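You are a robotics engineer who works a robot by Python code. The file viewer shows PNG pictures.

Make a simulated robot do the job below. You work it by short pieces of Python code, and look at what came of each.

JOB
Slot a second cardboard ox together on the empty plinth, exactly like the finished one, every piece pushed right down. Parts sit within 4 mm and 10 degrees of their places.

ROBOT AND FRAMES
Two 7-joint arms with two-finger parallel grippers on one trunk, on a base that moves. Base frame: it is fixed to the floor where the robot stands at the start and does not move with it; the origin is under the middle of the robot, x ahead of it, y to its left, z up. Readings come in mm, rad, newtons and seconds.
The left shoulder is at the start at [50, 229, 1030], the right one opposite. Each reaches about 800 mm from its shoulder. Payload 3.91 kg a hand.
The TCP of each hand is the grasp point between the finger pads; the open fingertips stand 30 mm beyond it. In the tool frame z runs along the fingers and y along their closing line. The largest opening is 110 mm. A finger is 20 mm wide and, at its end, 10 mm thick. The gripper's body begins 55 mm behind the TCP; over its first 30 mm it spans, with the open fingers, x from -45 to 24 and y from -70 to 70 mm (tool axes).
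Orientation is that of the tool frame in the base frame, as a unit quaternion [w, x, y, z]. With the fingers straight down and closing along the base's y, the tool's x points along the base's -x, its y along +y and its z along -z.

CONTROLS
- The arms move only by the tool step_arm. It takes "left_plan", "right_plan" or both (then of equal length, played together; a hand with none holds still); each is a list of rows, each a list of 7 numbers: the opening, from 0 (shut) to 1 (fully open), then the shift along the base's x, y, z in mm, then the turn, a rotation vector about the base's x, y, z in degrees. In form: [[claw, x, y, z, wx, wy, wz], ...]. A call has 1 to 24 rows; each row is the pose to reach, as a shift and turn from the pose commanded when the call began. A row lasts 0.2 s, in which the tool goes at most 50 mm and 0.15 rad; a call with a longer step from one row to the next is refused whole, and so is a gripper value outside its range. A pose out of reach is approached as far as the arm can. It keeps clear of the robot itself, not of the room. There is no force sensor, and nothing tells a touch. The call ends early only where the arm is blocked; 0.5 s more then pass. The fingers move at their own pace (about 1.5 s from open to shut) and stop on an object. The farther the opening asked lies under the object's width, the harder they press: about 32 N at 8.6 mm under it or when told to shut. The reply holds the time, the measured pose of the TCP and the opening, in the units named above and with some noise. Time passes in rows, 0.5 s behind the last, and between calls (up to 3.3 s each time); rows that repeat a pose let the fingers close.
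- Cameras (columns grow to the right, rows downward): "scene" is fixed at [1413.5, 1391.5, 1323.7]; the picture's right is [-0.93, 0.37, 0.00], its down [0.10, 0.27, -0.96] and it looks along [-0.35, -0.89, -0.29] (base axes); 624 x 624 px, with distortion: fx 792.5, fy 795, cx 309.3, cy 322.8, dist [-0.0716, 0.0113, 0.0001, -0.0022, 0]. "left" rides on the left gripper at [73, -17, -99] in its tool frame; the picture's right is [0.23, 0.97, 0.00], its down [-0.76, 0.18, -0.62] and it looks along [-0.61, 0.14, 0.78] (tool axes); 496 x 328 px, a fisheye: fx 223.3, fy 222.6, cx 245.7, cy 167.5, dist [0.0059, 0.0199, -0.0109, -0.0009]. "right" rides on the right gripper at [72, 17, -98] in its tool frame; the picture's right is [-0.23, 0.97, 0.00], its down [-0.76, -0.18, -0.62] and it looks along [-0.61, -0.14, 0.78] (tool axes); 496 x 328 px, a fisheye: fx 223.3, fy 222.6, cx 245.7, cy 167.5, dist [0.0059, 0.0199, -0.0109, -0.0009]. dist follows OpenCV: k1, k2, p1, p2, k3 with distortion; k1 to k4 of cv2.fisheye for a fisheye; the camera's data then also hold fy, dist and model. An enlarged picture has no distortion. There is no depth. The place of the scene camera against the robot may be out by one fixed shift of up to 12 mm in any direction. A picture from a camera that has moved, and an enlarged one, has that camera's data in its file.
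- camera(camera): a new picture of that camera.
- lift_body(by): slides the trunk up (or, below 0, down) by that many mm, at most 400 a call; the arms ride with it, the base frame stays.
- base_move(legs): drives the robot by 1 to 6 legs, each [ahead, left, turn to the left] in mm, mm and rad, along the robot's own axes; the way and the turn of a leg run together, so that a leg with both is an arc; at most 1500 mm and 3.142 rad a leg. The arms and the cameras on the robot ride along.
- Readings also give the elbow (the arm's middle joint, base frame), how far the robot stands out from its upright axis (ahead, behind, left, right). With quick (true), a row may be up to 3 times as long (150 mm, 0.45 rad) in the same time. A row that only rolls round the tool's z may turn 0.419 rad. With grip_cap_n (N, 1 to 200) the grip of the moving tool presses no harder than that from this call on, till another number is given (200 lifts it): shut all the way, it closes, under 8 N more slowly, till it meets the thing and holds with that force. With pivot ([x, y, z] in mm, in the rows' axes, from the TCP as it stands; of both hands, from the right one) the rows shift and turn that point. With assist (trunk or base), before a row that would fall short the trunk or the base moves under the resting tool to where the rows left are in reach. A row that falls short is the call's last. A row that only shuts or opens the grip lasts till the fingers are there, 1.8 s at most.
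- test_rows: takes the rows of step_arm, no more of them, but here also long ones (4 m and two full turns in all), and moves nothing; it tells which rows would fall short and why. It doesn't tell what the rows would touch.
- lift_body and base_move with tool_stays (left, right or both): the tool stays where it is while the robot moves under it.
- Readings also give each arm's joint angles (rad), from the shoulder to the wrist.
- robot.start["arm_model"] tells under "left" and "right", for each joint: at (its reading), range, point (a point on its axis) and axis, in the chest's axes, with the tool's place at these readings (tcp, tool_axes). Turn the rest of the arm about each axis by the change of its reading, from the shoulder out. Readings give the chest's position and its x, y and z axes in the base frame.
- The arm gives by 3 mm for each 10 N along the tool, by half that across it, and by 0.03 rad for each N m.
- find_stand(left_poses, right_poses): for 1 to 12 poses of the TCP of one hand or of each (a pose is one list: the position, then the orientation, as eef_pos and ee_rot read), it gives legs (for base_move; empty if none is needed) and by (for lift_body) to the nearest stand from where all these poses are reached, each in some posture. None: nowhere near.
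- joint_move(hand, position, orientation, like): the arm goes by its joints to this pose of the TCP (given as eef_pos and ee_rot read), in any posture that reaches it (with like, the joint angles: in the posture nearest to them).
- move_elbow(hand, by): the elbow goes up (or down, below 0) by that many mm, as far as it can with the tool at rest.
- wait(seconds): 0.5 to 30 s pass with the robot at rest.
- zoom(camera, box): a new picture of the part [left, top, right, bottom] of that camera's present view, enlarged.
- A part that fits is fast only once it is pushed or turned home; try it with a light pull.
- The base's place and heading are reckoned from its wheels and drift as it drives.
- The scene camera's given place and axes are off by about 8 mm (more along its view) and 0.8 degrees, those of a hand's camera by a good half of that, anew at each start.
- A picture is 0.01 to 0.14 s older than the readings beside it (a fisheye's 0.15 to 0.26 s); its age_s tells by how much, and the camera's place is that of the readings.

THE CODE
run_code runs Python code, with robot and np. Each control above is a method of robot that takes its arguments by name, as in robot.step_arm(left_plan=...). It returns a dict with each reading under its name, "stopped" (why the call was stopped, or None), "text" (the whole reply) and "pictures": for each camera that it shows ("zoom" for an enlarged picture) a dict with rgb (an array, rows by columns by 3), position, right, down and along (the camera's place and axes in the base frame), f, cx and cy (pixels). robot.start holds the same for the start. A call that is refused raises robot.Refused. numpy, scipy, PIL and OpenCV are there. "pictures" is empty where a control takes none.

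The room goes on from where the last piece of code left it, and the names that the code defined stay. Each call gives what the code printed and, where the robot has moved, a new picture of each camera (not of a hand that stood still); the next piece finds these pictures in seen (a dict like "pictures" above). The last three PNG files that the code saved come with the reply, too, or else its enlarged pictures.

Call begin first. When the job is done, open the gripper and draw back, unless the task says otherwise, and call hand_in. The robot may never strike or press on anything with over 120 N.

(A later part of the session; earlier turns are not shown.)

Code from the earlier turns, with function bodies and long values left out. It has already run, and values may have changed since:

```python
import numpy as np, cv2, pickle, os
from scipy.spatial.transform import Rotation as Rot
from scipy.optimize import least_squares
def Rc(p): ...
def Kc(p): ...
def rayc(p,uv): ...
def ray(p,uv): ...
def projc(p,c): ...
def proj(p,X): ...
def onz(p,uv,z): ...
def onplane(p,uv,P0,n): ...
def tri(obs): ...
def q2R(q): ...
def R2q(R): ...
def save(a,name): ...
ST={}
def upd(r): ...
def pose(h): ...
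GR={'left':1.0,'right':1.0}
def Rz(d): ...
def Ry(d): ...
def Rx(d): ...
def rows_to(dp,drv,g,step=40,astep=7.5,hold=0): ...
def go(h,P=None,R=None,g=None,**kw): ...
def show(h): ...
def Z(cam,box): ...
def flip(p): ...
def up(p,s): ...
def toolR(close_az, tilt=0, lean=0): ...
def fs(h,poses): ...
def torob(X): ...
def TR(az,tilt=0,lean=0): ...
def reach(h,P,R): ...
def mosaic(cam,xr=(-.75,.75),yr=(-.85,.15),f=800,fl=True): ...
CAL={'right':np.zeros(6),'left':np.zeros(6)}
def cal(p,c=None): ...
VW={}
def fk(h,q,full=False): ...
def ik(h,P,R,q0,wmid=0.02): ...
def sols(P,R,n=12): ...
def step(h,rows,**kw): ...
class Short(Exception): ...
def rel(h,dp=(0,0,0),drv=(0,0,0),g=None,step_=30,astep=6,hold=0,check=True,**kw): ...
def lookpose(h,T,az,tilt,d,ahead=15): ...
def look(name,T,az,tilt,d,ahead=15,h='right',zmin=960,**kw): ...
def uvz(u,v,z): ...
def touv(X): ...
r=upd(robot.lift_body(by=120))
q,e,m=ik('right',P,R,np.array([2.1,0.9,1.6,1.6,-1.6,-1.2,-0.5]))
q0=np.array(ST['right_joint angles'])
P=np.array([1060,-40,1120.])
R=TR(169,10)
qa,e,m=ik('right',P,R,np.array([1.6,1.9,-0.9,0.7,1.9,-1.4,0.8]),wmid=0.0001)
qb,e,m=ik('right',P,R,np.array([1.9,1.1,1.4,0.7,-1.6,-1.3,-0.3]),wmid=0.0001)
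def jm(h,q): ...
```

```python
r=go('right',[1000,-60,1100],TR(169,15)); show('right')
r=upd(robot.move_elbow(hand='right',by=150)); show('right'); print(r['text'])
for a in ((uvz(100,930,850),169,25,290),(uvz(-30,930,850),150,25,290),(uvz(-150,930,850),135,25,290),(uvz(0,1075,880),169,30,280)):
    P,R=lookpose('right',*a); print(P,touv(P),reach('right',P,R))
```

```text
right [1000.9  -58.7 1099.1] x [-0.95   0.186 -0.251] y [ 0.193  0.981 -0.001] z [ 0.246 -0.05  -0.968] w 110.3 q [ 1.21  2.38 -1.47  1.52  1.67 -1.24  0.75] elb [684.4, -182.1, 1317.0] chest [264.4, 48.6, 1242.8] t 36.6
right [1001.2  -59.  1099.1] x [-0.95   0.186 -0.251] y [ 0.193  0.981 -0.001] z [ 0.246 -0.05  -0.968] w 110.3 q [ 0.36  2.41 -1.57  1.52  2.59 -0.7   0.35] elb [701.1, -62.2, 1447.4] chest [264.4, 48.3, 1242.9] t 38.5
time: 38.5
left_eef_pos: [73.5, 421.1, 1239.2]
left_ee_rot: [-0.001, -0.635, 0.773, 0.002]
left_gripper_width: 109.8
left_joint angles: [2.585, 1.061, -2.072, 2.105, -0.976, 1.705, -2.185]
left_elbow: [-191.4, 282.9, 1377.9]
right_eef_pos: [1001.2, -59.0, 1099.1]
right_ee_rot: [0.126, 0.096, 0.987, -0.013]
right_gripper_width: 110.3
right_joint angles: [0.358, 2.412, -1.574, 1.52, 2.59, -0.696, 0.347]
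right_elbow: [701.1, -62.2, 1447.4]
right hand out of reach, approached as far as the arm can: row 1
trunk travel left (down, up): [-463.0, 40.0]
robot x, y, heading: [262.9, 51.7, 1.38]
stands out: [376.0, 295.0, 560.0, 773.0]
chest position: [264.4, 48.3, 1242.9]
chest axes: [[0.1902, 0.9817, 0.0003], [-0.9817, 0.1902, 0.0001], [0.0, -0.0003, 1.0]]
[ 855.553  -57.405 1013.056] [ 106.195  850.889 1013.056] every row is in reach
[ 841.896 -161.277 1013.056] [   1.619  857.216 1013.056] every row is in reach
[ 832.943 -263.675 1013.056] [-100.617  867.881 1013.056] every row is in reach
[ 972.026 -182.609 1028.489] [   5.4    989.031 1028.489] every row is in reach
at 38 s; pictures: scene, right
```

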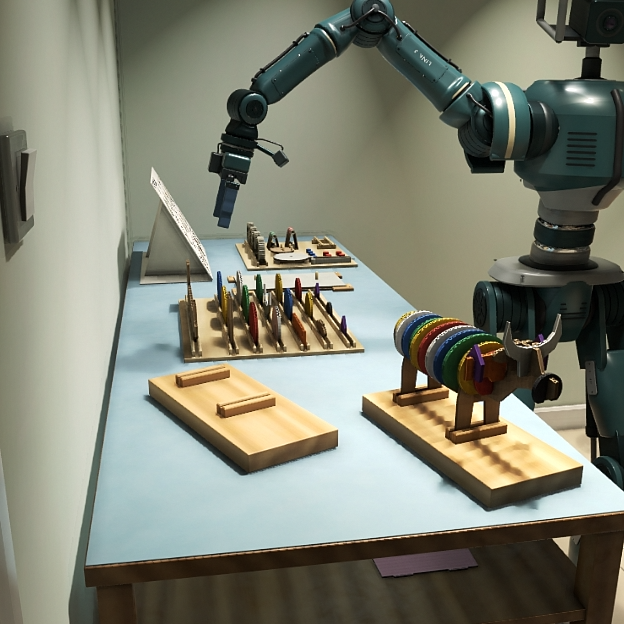

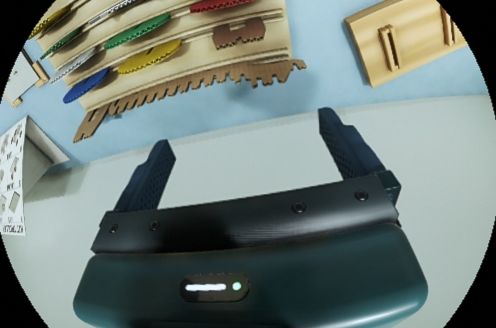

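```python
look('r2',uvz(100,930,850),169,25,290); save(VW['r2']['rgb'],'a.png')
look('r3',uvz(-30,930,850),155,25,290); save(VW['r3']['rgb'],'b.png')
look('r4',uvz(-150,930,850),145,25,290); save(VW['r4']['rgb'],'c.png')
```

```text
right [ 856.1  -59.7 1013.9] x [-0.888  0.17  -0.428] y [ 0.188  0.982 -0.001] z [ 0.42  -0.081 -0.904] w 110.3 q [-0.07  2.46 -1.72  2.25  2.41  0.3   0.67] elb [708.9, 23.7, 1471.1] chest [264.4, 49.9, 1243.3] t 40.3
right [ 837.8 -165.8 1013.1] x [-0.82   0.387 -0.421] y [0.425 0.905 0.006] z [ 0.383 -0.174 -0.907] w 110.3 q [ 0.24  2.46 -2.1   2.13  2.24  0.21  0.79] elb [692.9, -49.4, 1466.2] chest [264.5, 50.1, 1243.3] t 41.6
right [ 822.5 -275.3 1012.3] x [-0.744  0.519 -0.42 ] y [ 0.573  0.82  -0.003] z [ 0.343 -0.243 -0.907] w 110.3 q [ 0.47  2.47 -2.41  1.9   1.5   0.18  1.5 ] elb [674.1, -102.6, 1445.2] chest [264.5, 49.8, 1243.7] t 43.3
at 43 s; pictures: scene, right, a.png, b.png, c.png
```

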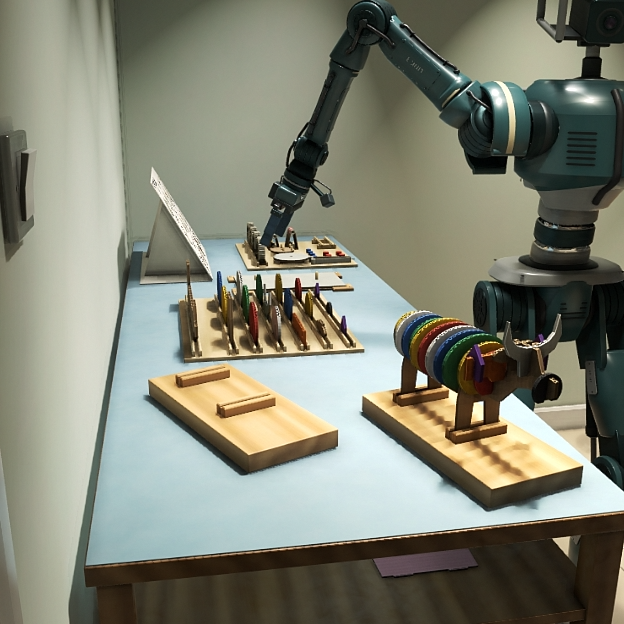

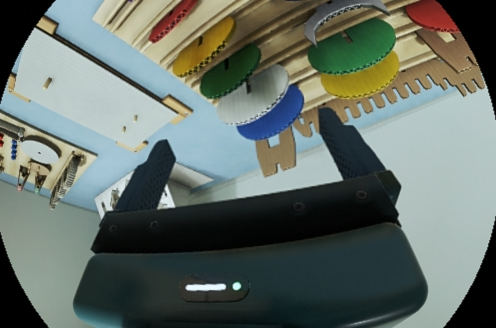

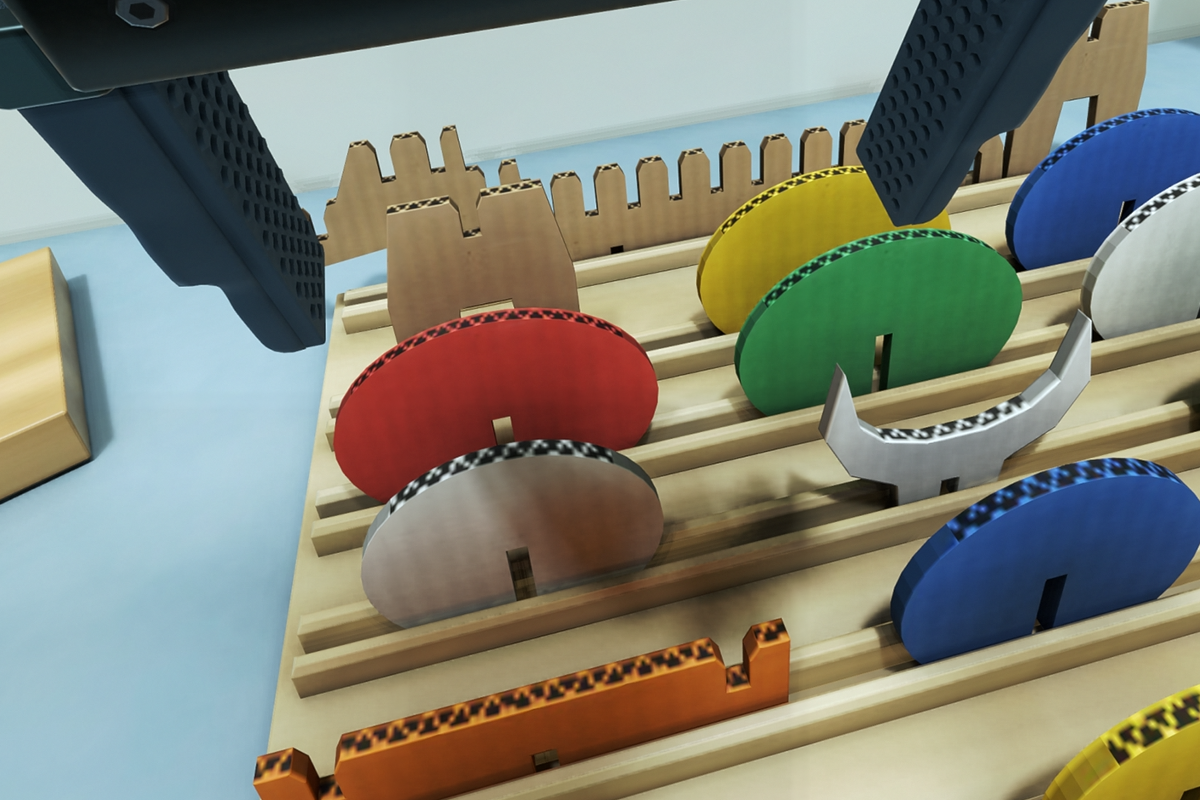

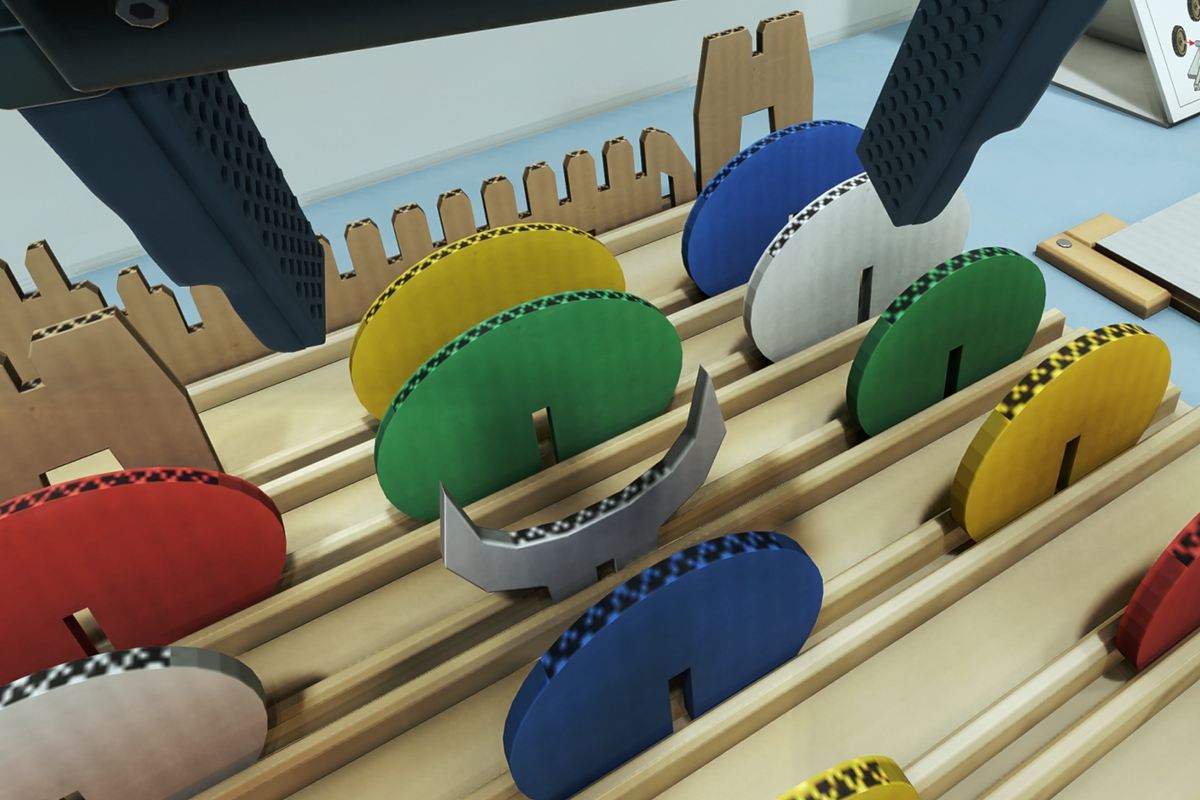

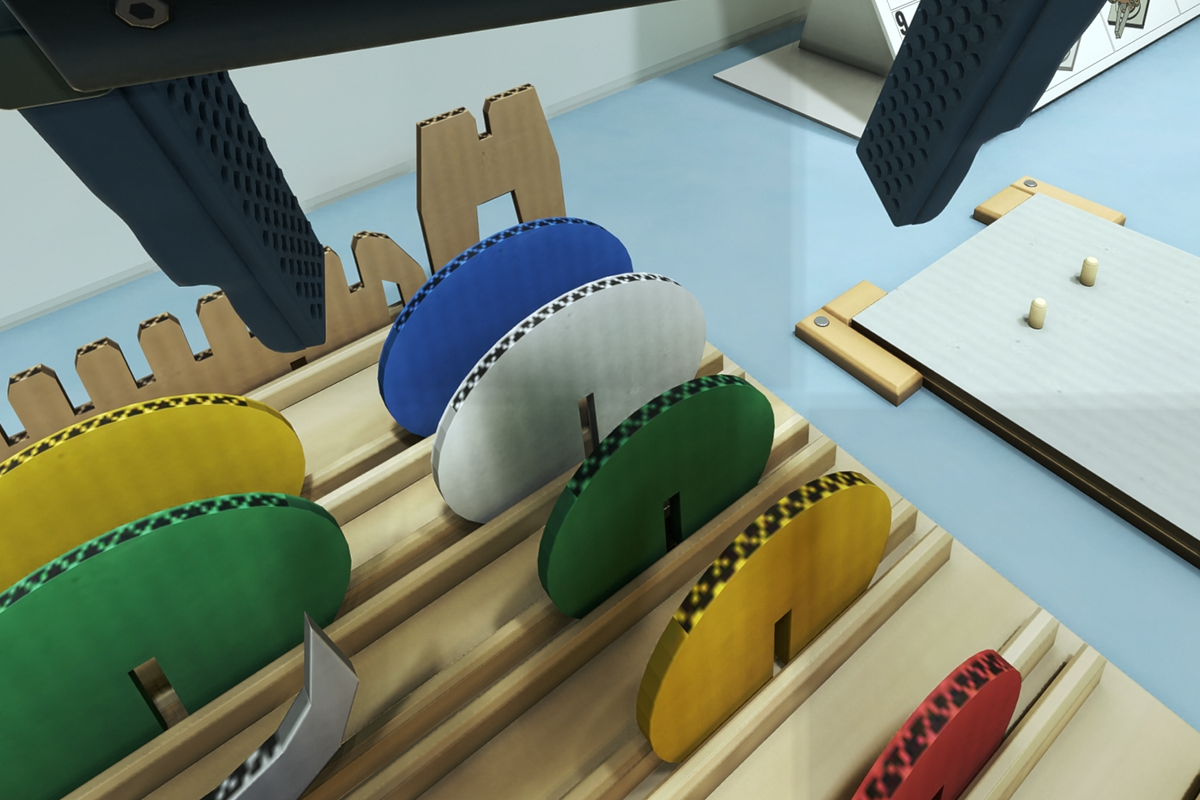

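```python
look('r5',uvz(-120,1050,870),160,15,260); save(VW['r5']['rgb'],'a.png')
look('r6',uvz(10,1050,870),175,12,260); save(VW['r6']['rgb'],'b.png')
look('r7',uvz(130,1050,870),190,20,260); save(VW['r7']['rgb'],'c.png')
```

```text
right [ 976.5 -301.  1019.7] x [-0.905  0.335 -0.262] y [0.347 0.938 0.001] z [ 0.246 -0.09  -0.965] w 110.3 q [ 0.65  2.1  -2.57  1.03  0.46  0.76  2.57] elb [747.9, -100.7, 1354.5] chest [264.1, 49.6, 1243.8] t 45.1
right [1005.6 -184.4 1019. ] x [-0.975  0.075 -0.211] y [0.076 0.997 0.   ] z [ 0.21  -0.016 -0.978] w 110.3 q [ 0.29  2.11 -2.09  1.21  0.37  0.71  2.52] elb [762.3, -44.3, 1379.0] chest [264.2, 49.2, 1243.8] t 46.7
right [1009.2  -75.2 1015.9] x [-0.926 -0.158 -0.342] y [-0.167  0.986 -0.003] z [ 0.337  0.054 -0.94 ] w 110.3 q [ 0.21  2.22 -1.76  1.51  0.27  0.4   2.43] elb [747.2, -33.1, 1410.9] chest [264.4, 49.9, 1242.7] t 47.9
at 48 s; pictures: scene, right, a.png, b.png, c.png
```

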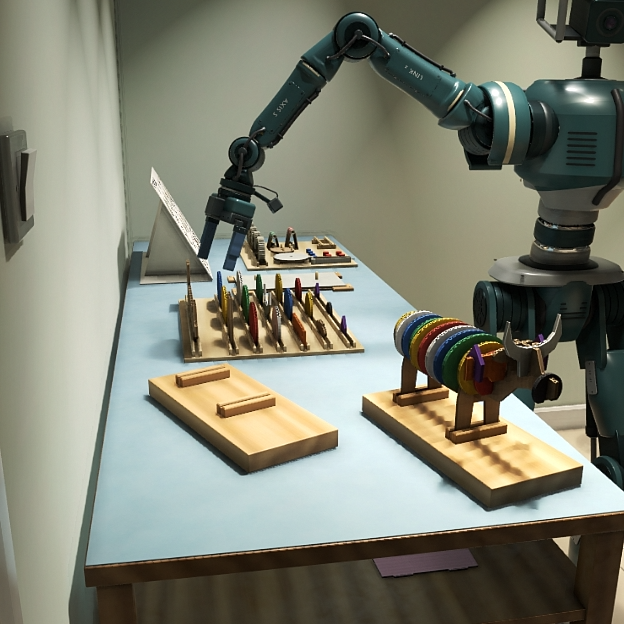

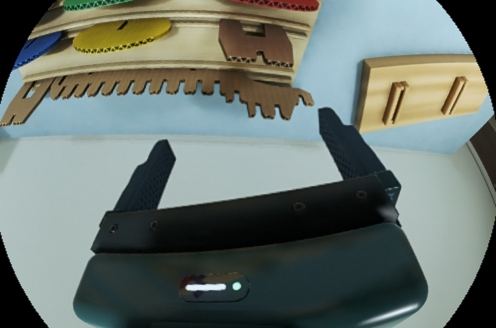

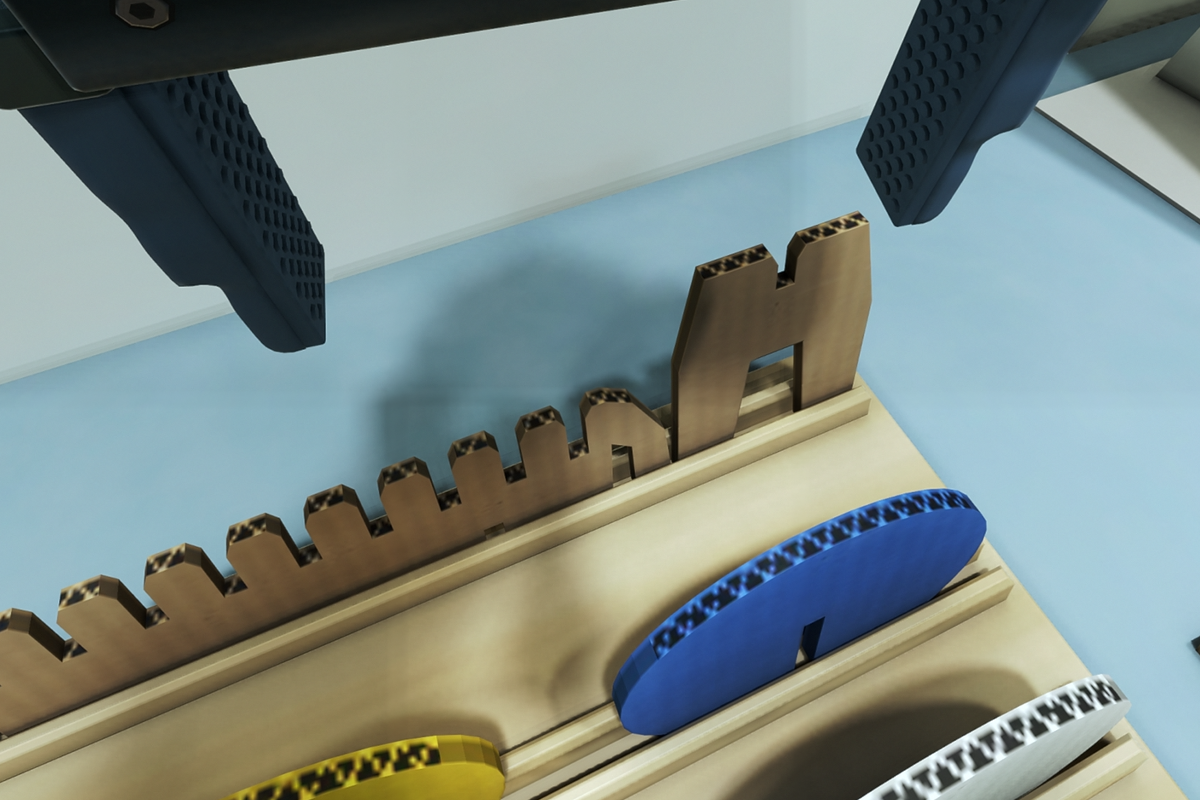

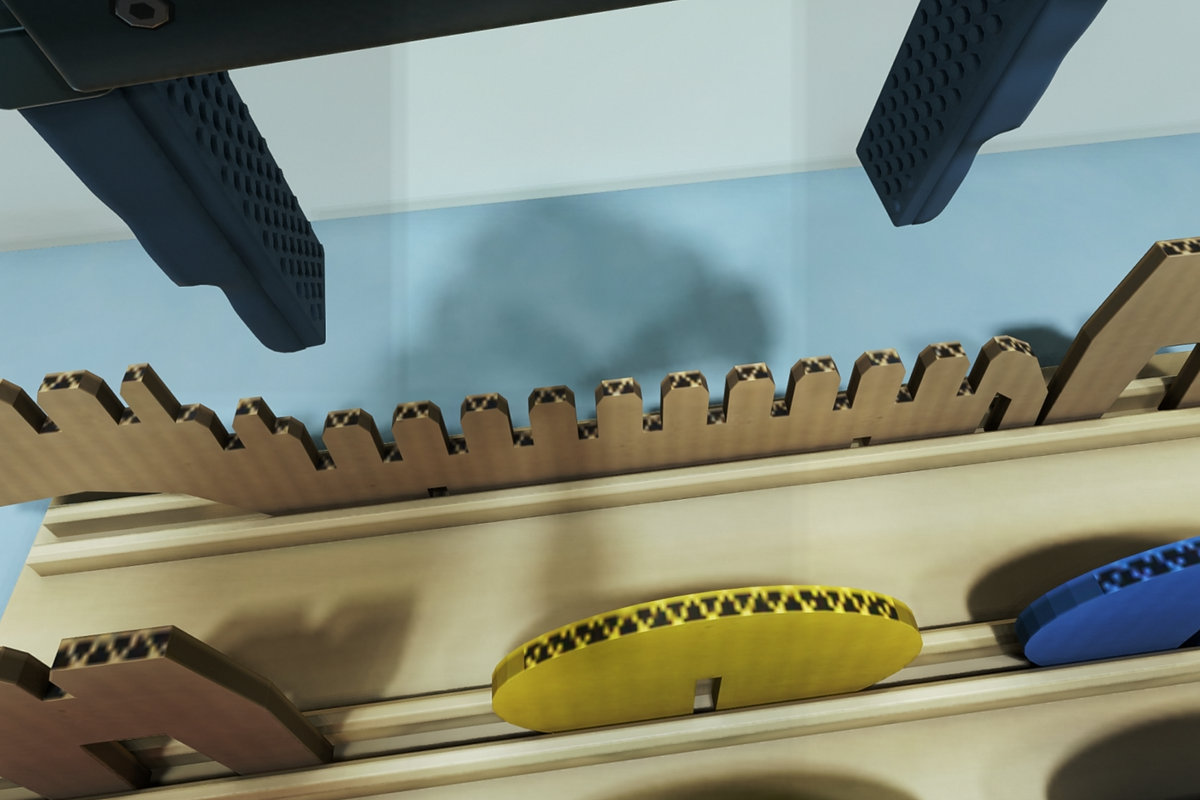

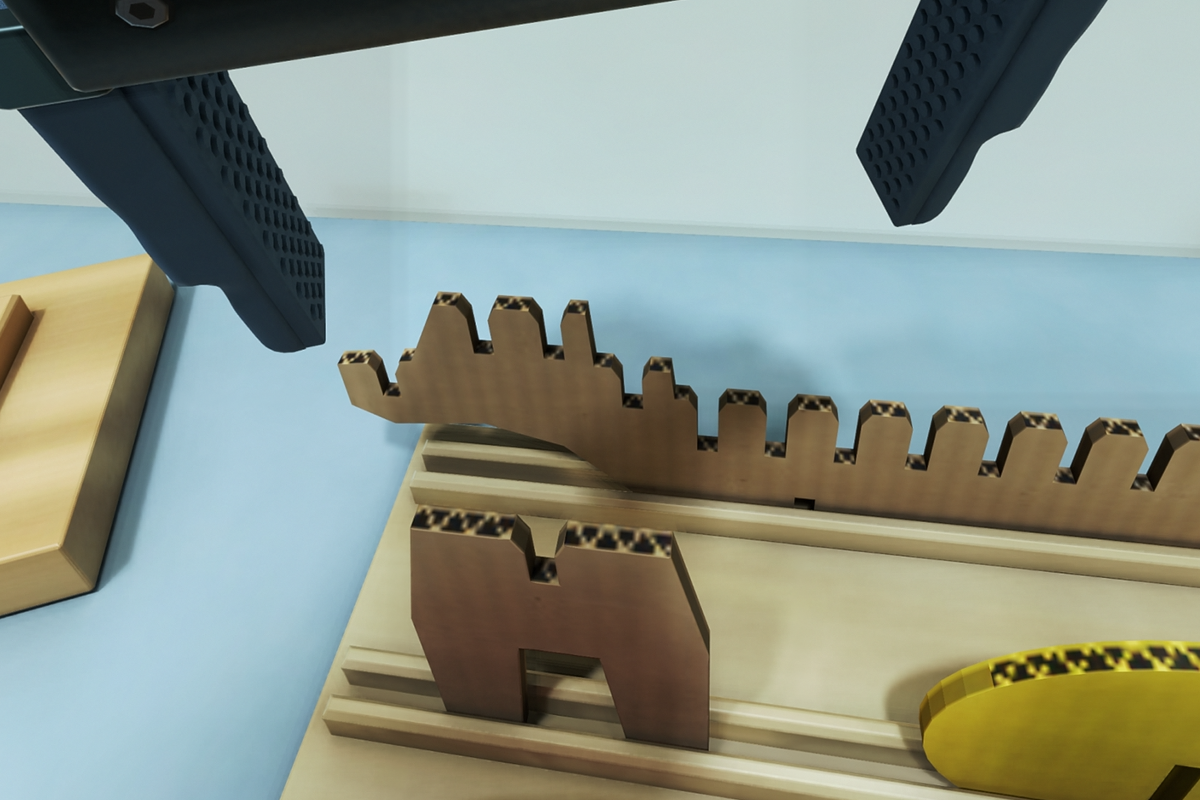

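```python
look('r8',uvz(120,1000,870),225,10,270); save(VW['r8']['rgb'],'a.png')
look('r9',uvz(100,960,860),262,0,280); save(VW['r9']['rgb'],'b.png')
look('r10',uvz(60,900,850),300,-15,300); save(VW['r10']['rgb'],'c.png')
```

```text
right [ 982.8  -88.8 1030.1] x [-0.695 -0.698 -0.173] y [-0.708  0.706  0.001] z [ 0.121  0.124 -0.985] w 110.3 q [ 0.34  2.25 -1.83  1.41  0.04  0.72  1.97] elb [736.6, -57.6, 1409.9] chest [264.4, 49.9, 1242.7] t 50.1
right [ 955.4  -82.3 1030. ] x [-0.137 -0.991  0.006] y [-0.991  0.137  0.002] z [-0.003 -0.005 -1.   ] w 110.3 q [ 0.3   2.27 -1.73  1.48 -0.26  0.78  1.6 ] elb [733.9, -49.7, 1419.5] chest [265.3, 48.8, 1244.7] t 52.0
right [ 869.   -76.2 1036.7] x [ 0.48  -0.838  0.258] y [-0.867 -0.498 -0.002] z [ 0.13  -0.222 -0.966] w 110.3 q [ 0.06  2.5  -1.65  2.03 -0.64  0.35  1.38] elb [696.3, 0.0, 1477.3] chest [264.0, 48.6, 1243.5] t 53.9
at 54 s; pictures: scene, right, a.png, b.png, c.png
```

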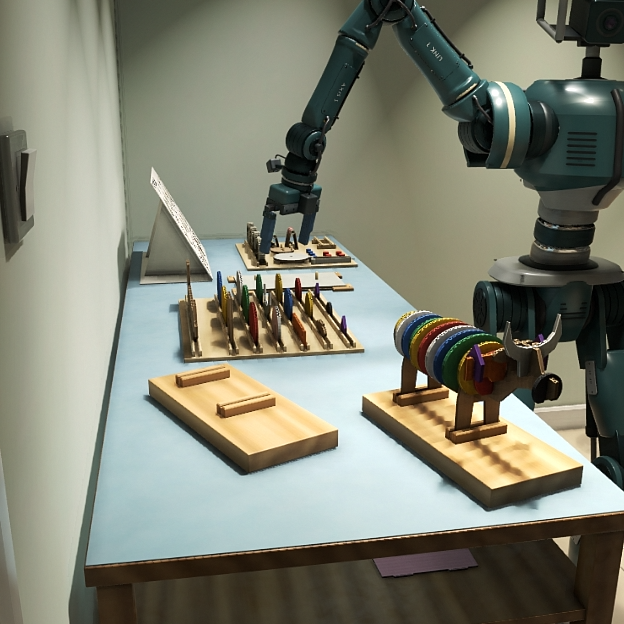

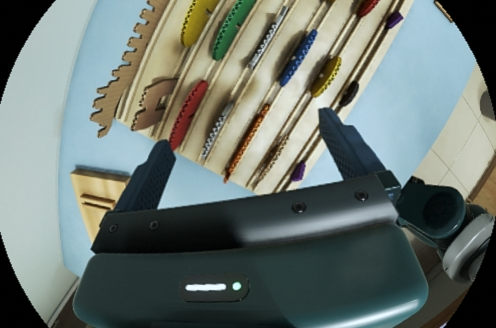

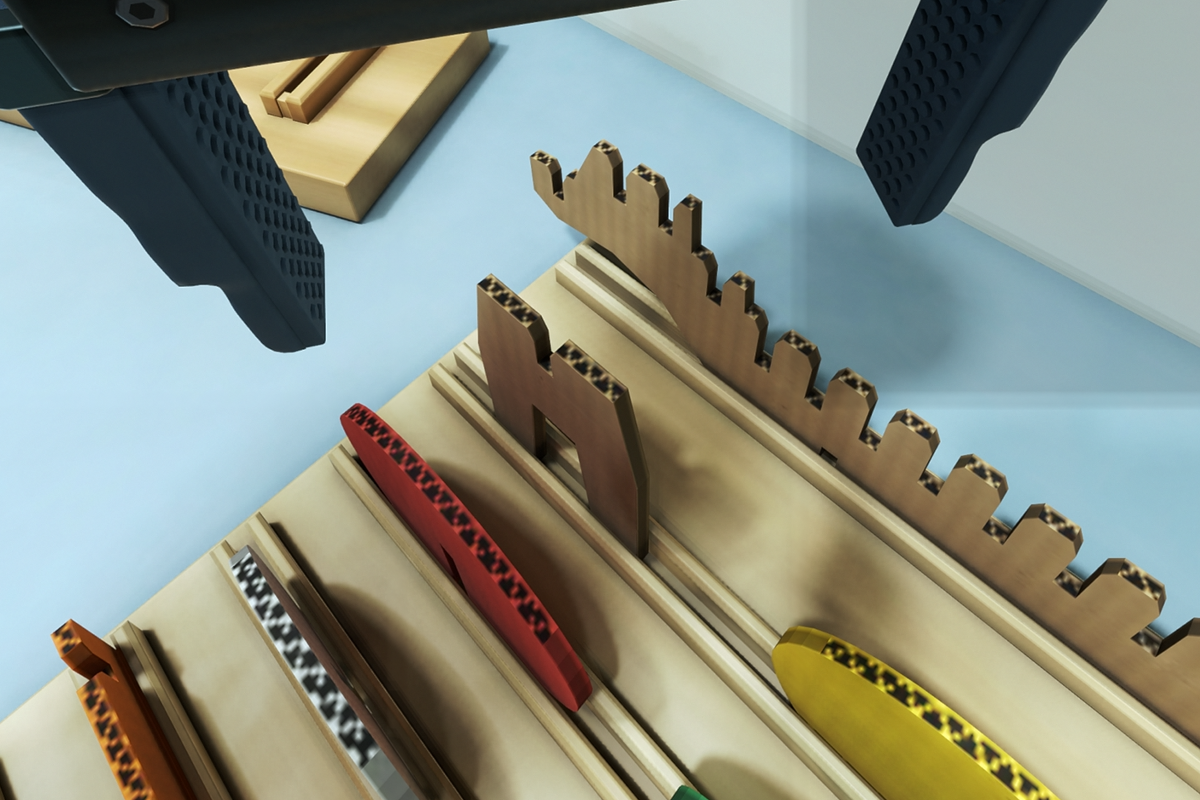

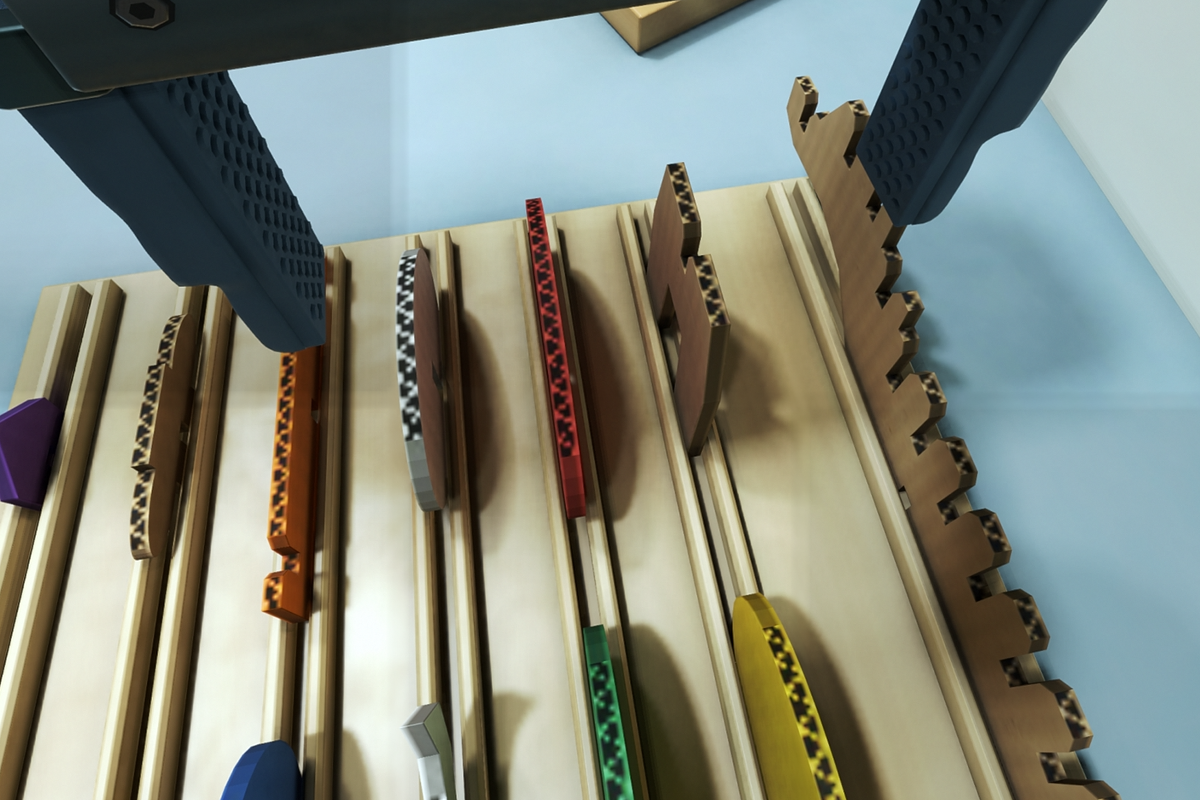

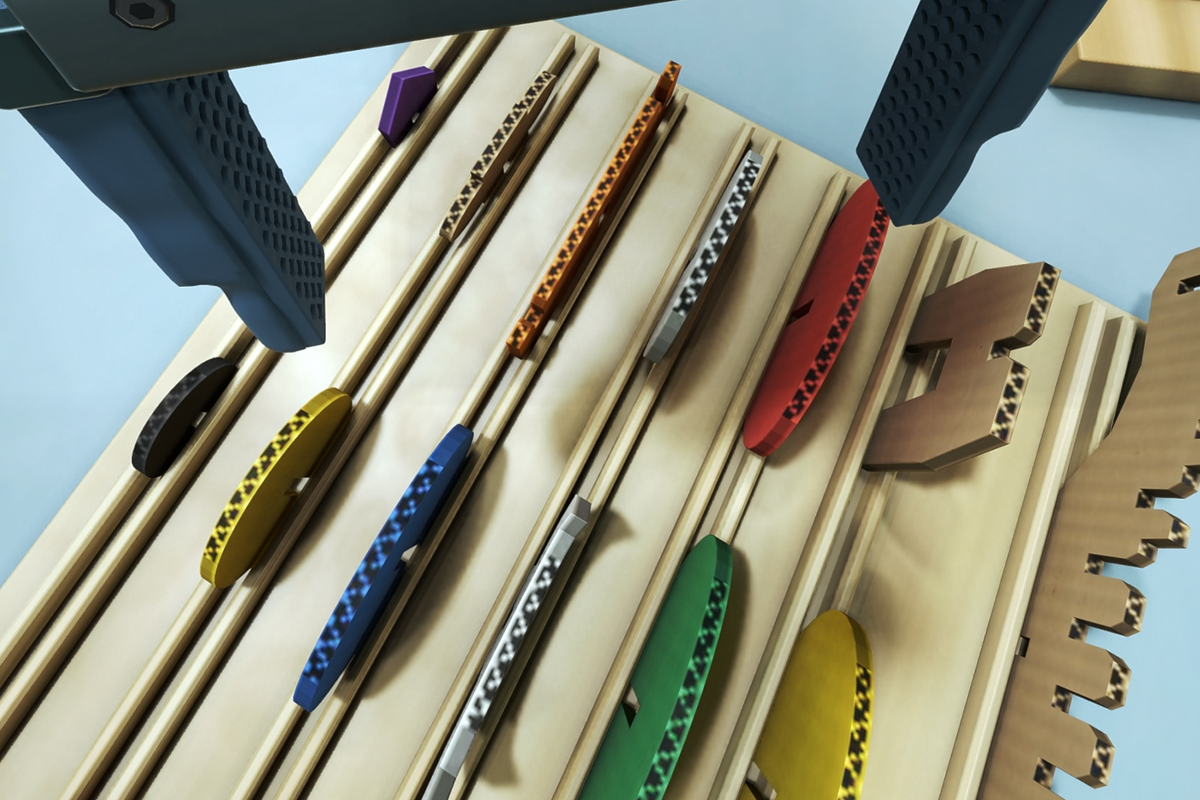

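```python
pickle.dump(VW,open('VW.pkl','wb'))
def gmask(p):
    H,W=p['rgb'].shape[:2]; m=np.full((H,W),255,np.uint8)
    for poly in ([(0,0),(700,0),(240,80),(335,245),(335,355),(265,362),(165,290),(0,120)],[(905,0),(1120,0),(1030,135),(945,228),(890,235),(848,150)]):
        cv2.fillPoly(m,[np.array(poly,np.int32)],0)
    return m
sift=cv2.SIFT_create(nfeatures=0,contrastThreshold=0.01,edgeThreshold=8)
def feats(p):
    # virtual camera looking straight down, so that level patches only differ by scale
    R=Rc(p);Rv=np.array([[0,-1,0],[-1,0,0],[0,0,-1.]])
    g=cv2.cvtColor(p['rgb'],cv2.COLOR_RGB2GRAY)
    k,d=sift.detectAndCompute(g,gmask(p))
    d=np.sqrt(d/np.maximum(d.sum(1,keepdims=True),1e-6))
    return np.array([x.pt for x in k]),d,np.array([x.size for x in k])
FE={k:feats(VW[k]) for k in VW}
print({k:len(v[0]) for k,v in FE.items()})
def pairs(names,gate=3.0):
    M=[]
    for i,a in enumerate(names):
        for b in names[i+1:]:
            pa,pb=VW[a],VW[b]; ra=ray(pa,FE[a][0]); rb=ray(pb,FE[b][0]); t=pb['position']-pa['position']
            D=FE[a][1]@FE[b][1].T
            n=np.cross(t,ra); n/=np.linalg.norm(n,axis=1,keepdims=True)
            e=np.abs(n@rb.T)*260
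            c=ra@rb.T; ta=(ra@t)[:,None]; tb=(rb@t)[None,:]
            sa=(ta-c*tb)/np.maximum(1-c*c,1e-6); z=pa['position'][2]+sa*ra[:,2:3]
            ok=(e<gate)&(z>800)&(z<1030)&(sa>100)&(sa<600)
            D=np.where(ok,D,-1)
            j=D.argmax(1); best=D[np.arange(len(j)),j]; D2=D.copy(); D2[np.arange(len(j)),j]=-1; sec=D2.max(1)
            good=(best>0.90)&(np.sqrt(2-2*best)<0.7*np.sqrt(2-2*np.maximum(sec,0.75)))&(D.argmax(0)[j]==np.arange(len(j)))&(FE[a][2]<14)
            for x in np.where(good)[0]: M.append((a,b,FE[a][0][x],FE[b][0][j[x]]))
    return M
names=list(VW); M=pairs(names)
from collections import Counter
print(len(M),Counter((m[0],m[1]) for m in M))
```

```text
{'r1': 1211, 'r2': 2064, 'r3': 2383, 'r4': 2139, 'r5': 1297, 'r6': 1527, 'r7': 1029, 'r8': 1945, 'r9': 1749, 'r10': 2490}
2664 Counter({('r8', 'r9'): 453, ('r9', 'r10'): 410, ('r2', 'r3'): 215, ('r1', 'r2'): 200, ('r7', 'r8'): 188, ('r3', 'r4'): 154, ('r6', 'r8'): 118, ('r6', 'r7'): 111, ('r8', 'r10'): 86, ('r2', 'r10'): 75, ('r5', 'r6'): 72, ('r7', 'r9'): 65, ('r1', 'r3'): 58, ('r2', 'r4'): 52, ('r1', 'r10'): 49, ('r4', 'r5'): 42, ('r3', 'r10'): 39, ('r6', 'r10'): 30, ('r1', 'r9'): 28, ('r2', 'r9'): 23, ('r2', 'r6'): 21, ('r3', 'r6'): 17, ('r6', 'r9'): 17, ('r3', 'r5'): 16, ('r2', 'r8'): 14, ('r7', 'r10'): 14, ('r4', 'r6'): 12, ('r5', 'r8'): 12, ('r3', 'r8'): 11, ('r3', 'r9'): 9, ('r4', 'r7'): 9, ('r3', 'r7'): 7, ('r1', 'r4'): 6, ('r2', 'r5'): 6, ('r2', 'r7'): 5, ('r4', 'r8'): 5, ('r5', 'r7'): 5, ('r5', 'r9'): 3, ('r1', 'r6'): 2, ('r1', 'r8'): 2, ('r1', 'r7'): 1, ('r4', 'r9'): 1, ('r4', 'r10'): 1})
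at 54 s; pictures: none, as the robot has not moved
```

```python
def calib(M,names,c0,sig_t=0.3,sig_r=0.08,cap=60,free=True):
    idx={n:i for i,n in enumerate(names)}
    cnt=Counter((m[0],m[1]) for m in M)
    ia=np.array([idx[m[0]] for m in M]);ib=np.array([idx[m[1]] for m in M])
    w=np.array([min(1,np.sqrt(cap/cnt[(m[0],m[1])])) for m in M])
    def rc(n,uv):
        d=rayc(VW[n],uv)[0]; return d*[-1,-1,1] if VW[n]['flipped'] else d
    da=np.array([rc(m[0],m[2]) for m in M]);db=np.array([rc(m[1],m[3]) for m in M])
    O=np.array([VW[n]['nom'][0] for n in names]);RR=np.array([VW[n]['nom'][1] for n in names])
    def res(x,raw=False):
        c=x[:6];e=x[6:].reshape(-1,6) if free else np.zeros((len(names),6))
        o=O+np.einsum('nji,j->ni',RR,c[:3])+e[:,:3]
        R=Rot.from_rotvec(c[3:]).as_matrix()@RR@Rot.from_rotvec(e[:,3:]).as_matrix()
        a=np.einsum('nji,nj->ni',R[ia],da);b=np.einsum('nji,nj->ni',R[ib],db);t=o[ib]-o[ia]
        n=np.cross(a,b);d=np.einsum('ni,ni->n',n,t)/np.linalg.norm(n,axis=1)
        if raw: return d
        return np.r_[w*d/0.15,(e[:,:3]/sig_t).ravel(),(e[:,3:]/np.radians(sig_r)).ravel(),c[:3]/6,c[3:]/0.012]
    x=np.r_[c0,np.zeros(6*len(names) if free else 0)]
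    for fsn in (8,3,1):
        s=least_squares(res,x,loss='cauchy',f_scale=fsn,x_scale=np.tile([1,1,1,.004,.004,.004],len(x)//6));x=s.x
    d=res(x,True);cov=np.linalg.inv(s.jac.T@s.jac)
    print('c',x[:3],np.degrees(x[3:6]),'sd',np.sqrt(np.diag(cov))[:3],np.degrees(np.sqrt(np.diag(cov))[3:6]),'med',np.median(abs(d)),'inl',np.mean(abs(d)<0.3))
    if free:
        e=x[6:].reshape(-1,6)
        for n,ee in zip(names,e): print(n,ee[:3].round(2),np.degrees(ee[3:]).round(2))
    return x
x0=calib(M,names,np.zeros(6),free=False)
x1=calib(M,names,x0[:6])
CAL['right']=x1[:6]
for p in VW.values(): cal(p)
M=pairs(names,2.0);print(len(M))
x0=calib(M,names,x1[:6],free=False)
x1=calib(M,names,x0[:6])
```

```text
c [ 0.1   -3.164 -9.343] [ 0.632  0.027 -0.18 ] sd [0.099 0.198 0.116] [0.025 0.016 0.013] med 0.834214598712183 inl 0.22672672672672672
c [ 58.514  76.074 -10.714] [-0.  0.  0.] sd [0.432 2.168 2.29 ] [0.688 0.688 0.688] med 0.0001028302855270197 inl 1.0
r1 [  88.14 -163.31  -54.39] [ 0.  0. -0.]
r2 [  3.08 -94.79  15.85] [ 0.  0. -0.]
r3 [ 0.13  0.04 15.51] [-0.  0. -0.]
r4 [ -0.13 102.02  17.41] [-0. -0.  0.]
r5 [-154.37  146.84    0.03] [-0.  0.  0.]
r6 [-172.1    38.04   -2.6 ] [ 0. -0.  0.]
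r7 [-142.49  -56.53    8.86] [-0.  0.  0.]
r8 [-115.17  -11.31  -13.62] [ 0. -0. -0.]
r9 [-95.07  -0.1  -18.03] [0. 0. 0.]
r10 [ -0.03   0.06 -20.61] [-0. -0. -0.]
674
c [56.593 76.203 -9.047] [-0.275 -0.218 -0.036] sd [0.126 0.214 0.192] [0.024 0.019 0.018] med 1.1115048699482448 inl 0.20029673590504452
c [  0.415 -60.282 102.365] [-0.    -0.    -0.001] sd [0.676 2.597 2.562] [0.687 0.687 0.687] med 0.0005654987560366326 inl 1.0
r1 [ 248.34 -163.9   -57.85] [-0.  0. -0.]
r2 [118.26 -96.68  13.2 ] [ 0.  0. -0.]
r3 [129.89  -0.02  13.39] [ 0. -0. -0.]
r4 [139.98 103.38  14.89] [-0.  0.  0.]
r5 [  0.03 136.2    0.01] [ 0.  0. -0.]
r6 [-21.52  30.31  -2.99] [-0. -0.  0.]
r7 [-28.1  -65.79   8.16] [ 0.  0. -0.]
r8 [ -1.03 -20.18 -14.44] [-0. -0. -0.]
r9 [  0.06   0.03 -24.83] [-0.  0.  0.]
r10 [ 48.38  -0.01 -45.58] [0. 0. 0.]
at 54 s; pictures: none, as the robot has not moved
```

```python
CAL['right']=np.zeros(6)
for p in VW.values(): cal(p)
M=pairs(names,5.0);print(len(M))
def calib(M,names,c0,sig_t=1.0,sig_r=0.25,cap=60,free=True,x=None,sched=(30,10,4,2,1.5,1.5)):
    idx={n:i for i,n in enumerate(names)}
    cnt=Counter((m[0],m[1]) for m in M)
    ia=np.array([idx[m[0]] for m in M]);ib=np.array([idx[m[1]] for m in M])
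    w=np.array([min(1,np.sqrt(cap/cnt[(m[0],m[1])])) for m in M])
    def rc(n,uv):
        d=rayc(VW[n],uv)[0]; return d*[-1,-1,1] if VW[n]['flipped'] else d
    da=np.array([rc(m[0],m[2]) for m in M]);db=np.array([rc(m[1],m[3]) for m in M])
    O=np.array([VW[n]['nom'][0] for n in names]);RR=np.array([VW[n]['nom'][1] for n in names])
    def raw(x):
        c=x[:6];e=x[6:].reshape(-1,6) if free else np.zeros((len(names),6))
        o=O+np.einsum('nji,j->ni',RR,c[:3])+e[:,:3]
        R=Rot.from_rotvec(c[3:]).as_matrix()@RR@Rot.from_rotvec(e[:,3:]).as_matrix()
        a=np.einsum('nji,nj->ni',R[ia],da);b=np.einsum('nji,nj->ni',R[ib],db);t=o[ib]-o[ia];t/=np.linalg.norm(t,axis=1,keepdims=True)
        return 850*np.einsum('ni,ni->n',np.cross(a,b),t)/np.sqrt((np.cross(t,a)**2).sum(1)+(np.cross(t,b)**2).sum(1))
    if x is None: x=np.r_[c0,np.zeros(6*len(names) if free else 0)]
    for fsn in sched:
        ww=w/(1+(raw(x)/fsn)**2)/max(0.5,fsn/3)
        def res(x):
            e=x[6:].reshape(-1,6)
            return np.r_[ww*raw(x),(e[:,:3]/sig_t).ravel(),(e[:,3:]/np.radians(sig_r)).ravel(),x[:3]/4,x[3:6]/0.008]
        s=least_squares(res,x,x_scale=np.tile([1,1,1,.004,.004,.004],len(x)//6));x=s.x
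    d=raw(x);cov=np.linalg.inv(s.jac.T@s.jac)
    print('c',x[:3],np.degrees(x[3:6]),'sd',np.sqrt(np.diag(cov))[:3],np.degrees(np.sqrt(np.diag(cov))[3:6]),'med px',np.median(abs(d)),'inl',np.mean(abs(d)<1))
    if free:
        e=x[6:].reshape(-1,6)
        for n,ee in zip(names,e): print(n,ee[:3].round(2),np.degrees(ee[3:]).round(2))
    return x
x0=calib(M,names,np.zeros(6),free=False)
x1=calib(M,names,x0[:6])
for n in names:
    p=VW[n]; o,R=p['nom']; print(n,(p['R'].T@(o-p['tcp'])).round(2),(R@p['R'])[2].round(4),(R@p['R'])[0].round(4))
```

```text
2828
c [  1.943   7.985 -10.466] [-0.476  0.232  0.279] sd [0.072 0.155 0.098] [0.019 0.012 0.009] med px 2.584239219654887 inl 0.25035360678925034
c [ 2.485  3.298 -3.337] [-0.765 -0.014  0.463] sd [0.628 1.616 1.728] [0.111 0.135 0.147] med px 0.39583644937401163 inl 0.6828147100424328
r1 [0.15 1.32 1.98] [-0.03  0.28  0.07]
r2 [ 1.09  1.53 -0.09] [0.25 0.12 0.05]
r3 [ 1.02 -2.19 -2.8 ] [0.13 0.19 0.04]
r4 [ 1.03 -0.8  -1.01] [ 0.19  0.36 -0.2 ]
r5 [-0.33  0.38 -0.36] [-0.01 -0.22 -0.32]
r6 [-0.74  1.6   0.74] [ 0.14 -0.47 -0.25]
r7 [-1.99 -2.05  1.03] [-0.2  -0.62 -0.23]
r8 [-0.01 -0.25  0.63] [ 0.05 -0.27 -0.07]
r9 [ 0.86 -1.54 -0.4 ] [-0.2   0.07  0.39]
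r10 [-1.08  2.    0.27] [-0.11  0.33  0.3 ]
r1 [ 72.13  16.47 -97.2 ] [-0.607 -0.141  0.782] [-0.226  0.974 -0.001]
r2 [ 72.76  17.33 -98.03] [-0.607 -0.141  0.782] [-0.226  0.974  0.   ]
r3 [ 72.46  17.54 -98.11] [-0.607 -0.142  0.782] [-0.228  0.974  0.001]
r4 [ 73.61  18.2  -97.98] [-0.607 -0.14   0.782] [-0.226  0.974 -0.   ]
r5 [ 72.56  17.14 -97.26] [-0.605 -0.141  0.783] [-0.226  0.974  0.001]
r6 [ 71.84  19.12 -98.16] [-0.606 -0.143  0.782] [-0.228  0.974  0.002]
r7 [ 71.    17.42 -96.33] [-0.606 -0.141  0.783] [-0.227  0.974  0.001]
r8 [ 72.02  18.24 -96.51] [-0.608 -0.141  0.782] [-0.226  0.974  0.   ]
r9 [ 71.05  16.45 -97.35] [-0.607 -0.144  0.781] [-0.229  0.973  0.001]
r10 [ 72.35  16.91 -96.67] [-0.607 -0.14   0.782] [-0.227  0.974 -0.002]
at 54 s; pictures: none, as the robot has not moved
```

```python
box=[205,20,287,102]
def probe(tag,ref=None):
    z=Z('right',box); p,R=pose('right')
    g=cv2.cvtColor(z['rgb'],cv2.COLOR_RGB2GRAY).astype(np.float32)
    s=None
    if ref is not None: s=np.round(cv2.phaseCorrelate(ref,g)[0],2)
    print(tag,ST['time'],'tcp',p,ST['right_ee_rot'],'cam',z['position'],z['along'],z['right'],'shift',s,'chest',ST['chest position'],np.round(ST['right_joint angles'],3))
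    return g
print(VW['r10']['nom'][0])
g0=probe('now')
for i in range(2):
    upd(robot.wait(seconds=1)); probe('wait',g0)
rel('right',[0,40,0]); rel('right',[0,-40,0]); probe('back',g0)
for i in range(4):
    upd(robot.wait(seconds=0.5)); probe('wait',g0)
rel('right',[0,-40,0]); rel('right',[0,40,0]); probe('back',g0)
for i in range(3):
    upd(robot.wait(seconds=0.5)); probe('wait',g0)
```

```text
[ 876.5 -123.8 1148.7]
now 53.9 tcp [ 869.   -76.2 1036.7] [0.064, 0.858, -0.497, 0.113] cam [ 876.5 -123.8 1148.7] [-0.068  0.405 -0.912] [-0.954 -0.294 -0.059] shift None chest [264.0, 48.6, 1243.5] [ 0.065  2.498 -1.646  2.026 -0.635  0.347  1.384]
wait 54.9 tcp [ 868.9  -76.5 1036.9] [0.064, 0.858, -0.497, 0.113] cam [ 876.4 -124.2 1148.9] [-0.068  0.406 -0.912] [-0.954 -0.293 -0.059] shift [0.86 0.63] chest [263.8, 48.6, 1243.5] [ 0.068  2.498 -1.648  2.025 -0.635  0.349  1.384]
wait 55.9 tcp [ 868.8  -76.5 1036.8] [0.064, 0.858, -0.497, 0.113] cam [ 876.3 -124.2 1148.8] [-0.068  0.405 -0.912] [-0.954 -0.293 -0.059] shift [0.54 0.47] chest [263.8, 48.6, 1243.5] [ 0.068  2.498 -1.648  2.025 -0.635  0.349  1.384]
back 57.6 tcp [ 867.9  -77.9 1036.4] [0.064, 0.858, -0.498, 0.112] cam [ 876.  -124.3 1148.4] [-0.068  0.406 -0.911] [-0.955 -0.292 -0.059] shift [0.81 0.84] chest [263.8, 48.6, 1243.5] [ 0.066  2.496 -1.653  2.023 -0.618  0.347  1.365]
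wait 58.1 tcp [ 867.9  -77.6 1036.5] [0.064, 0.858, -0.497, 0.113] cam [ 875.9 -123.8 1148.7] [-0.067  0.405 -0.912] [-0.955 -0.292 -0.059] shift [-1.14  5.17] chest [263.8, 48.6, 1243.5] [ 0.063  2.496 -1.651  2.025 -0.618  0.346  1.367]
wait 58.6 tcp [ 867.9  -77.6 1036.6] [0.064, 0.858, -0.497, 0.113] cam [ 875.9 -123.8 1148.7] [-0.067  0.404 -0.912] [-0.955 -0.292 -0.059] shift [-0.98  4.89] chest [263.8, 48.6, 1243.5] [ 0.063  2.498 -1.651  2.025 -0.618  0.346  1.367]
wait 59.1 tcp [ 868.   -77.6 1036.6] [0.064, 0.858, -0.497, 0.113] cam [ 875.9 -123.9 1148.7] [-0.067  0.404 -0.912] [-0.955 -0.292 -0.059] shift [-0.92  4.97] chest [263.8, 48.6, 1243.5] [ 0.063  2.498 -1.651  2.025 -0.618  0.346  1.367]
wait 59.6 tcp [ 868.   -77.6 1036.6] [0.064, 0.858, -0.497, 0.113] cam [ 875.9 -123.8 1148.7] [-0.067  0.405 -0.912] [-0.955 -0.292 -0.059] shift [-0.91  4.75] chest [263.8, 48.6, 1243.5] [ 0.063  2.498 -1.651  2.025 -0.618  0.346  1.367]
back 61.3 tcp [ 867.   -77.6 1037.4] [0.065, 0.858, -0.498, 0.112] cam [ 875.3 -125.  1150.9] [-0.067  0.404 -0.912] [-0.955 -0.292 -0.059] shift [0.   0.42] chest [263.8, 48.7, 1243.4] [ 0.068  2.503 -1.651  2.028 -0.637  0.349  1.384]
wait 61.8 tcp [ 867.1  -78.1 1037.4] [0.064, 0.858, -0.497, 0.113] cam [ 875.1 -125.8 1150.9] [-0.067  0.406 -0.911] [-0.954 -0.292 -0.06 ] shift [-0.16 -0.14] chest [263.8, 48.6, 1243.5] [ 0.073  2.503 -1.653  2.026 -0.637  0.351  1.381]
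wait 62.3 tcp [ 867.2  -78.1 1037.4] [0.064, 0.858, -0.497, 0.113] cam [ 875.1 -125.8 1150.9] [-0.067  0.406 -0.911] [-0.954 -0.292 -0.06 ] shift [-1.07  0.02] chest [263.8, 48.6, 1243.5] [ 0.073  2.503 -1.653  2.026 -0.637  0.351  1.381]
wait 62.8 tcp [ 867.1  -78.  1037.4] [0.064, 0.858, -0.497, 0.113] cam [ 875.1 -125.8 1150.8] [-0.067  0.406 -0.911] [-0.954 -0.292 -0.06 ] shift [-0.99 -0.23] chest [263.8, 48.6, 1243.5] [ 0.073  2.503 -1.653  2.026 -0.637  0.351  1.381]
at 63 s; pictures: scene, 216_zoom.png, 218_zoom.png, 220_zoom.png
```

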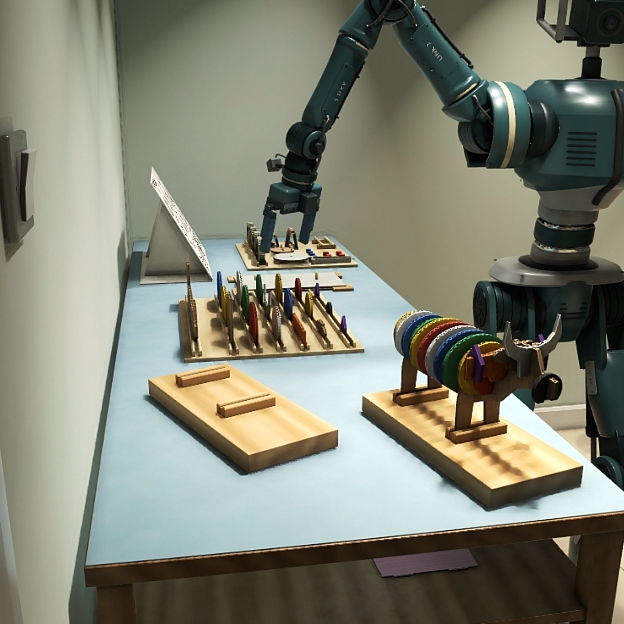

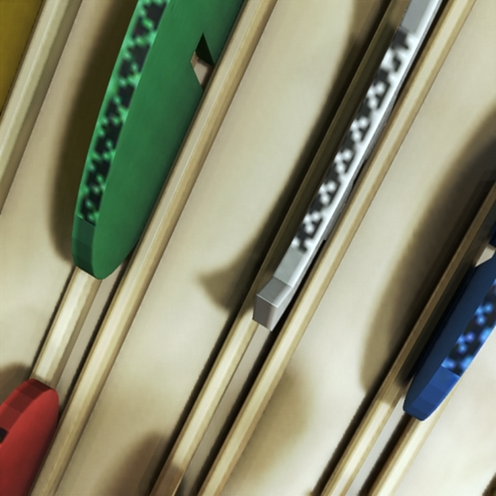

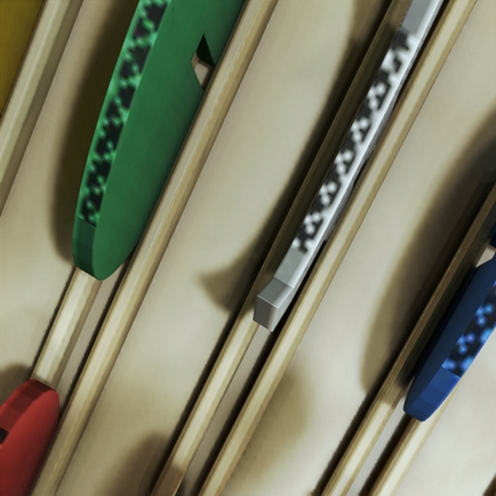

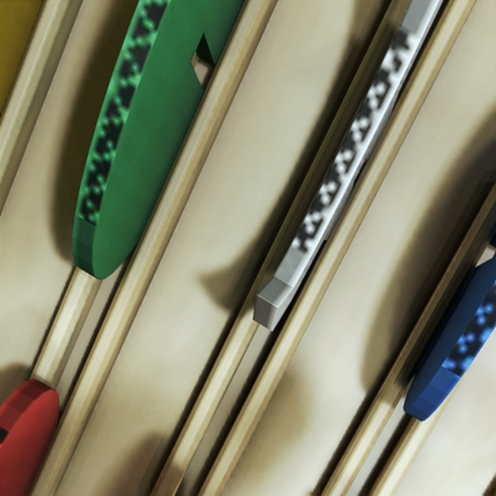

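```python
CAL['right']=x1[:6].copy()
for p in VW.values(): cal(p)
def grip(h,w,n=1,**kw):
    GR[h]=float(np.clip(w/110,0,1)); r=step(h,[[GR[h],0,0,0,0,0,0]]*n,**kw); return ST[h+'_gripper_width']
go('right',[900,150,1080],TR(262,0),hold=2)
FV={}
for w in (110,60,20,0):
    grip('right',w); upd(robot.wait(seconds=0.5)); print(w,ST['right_gripper_width'])
    FV[w]=mosaic('right',xr=(-.55,.55),yr=(-.5,.1),f=1100)
save(FV[110]['rgb'],'a.png');save(FV[60]['rgb'],'b.png');save(np.vstack([FV[20]['rgb'],FV[0]['rgb']]),'c.png')
```

```text
110 110.3
60 60.5
20 20.3
0 0.0
at 70 s; pictures: scene, right, a.png, b.png, c.png
```

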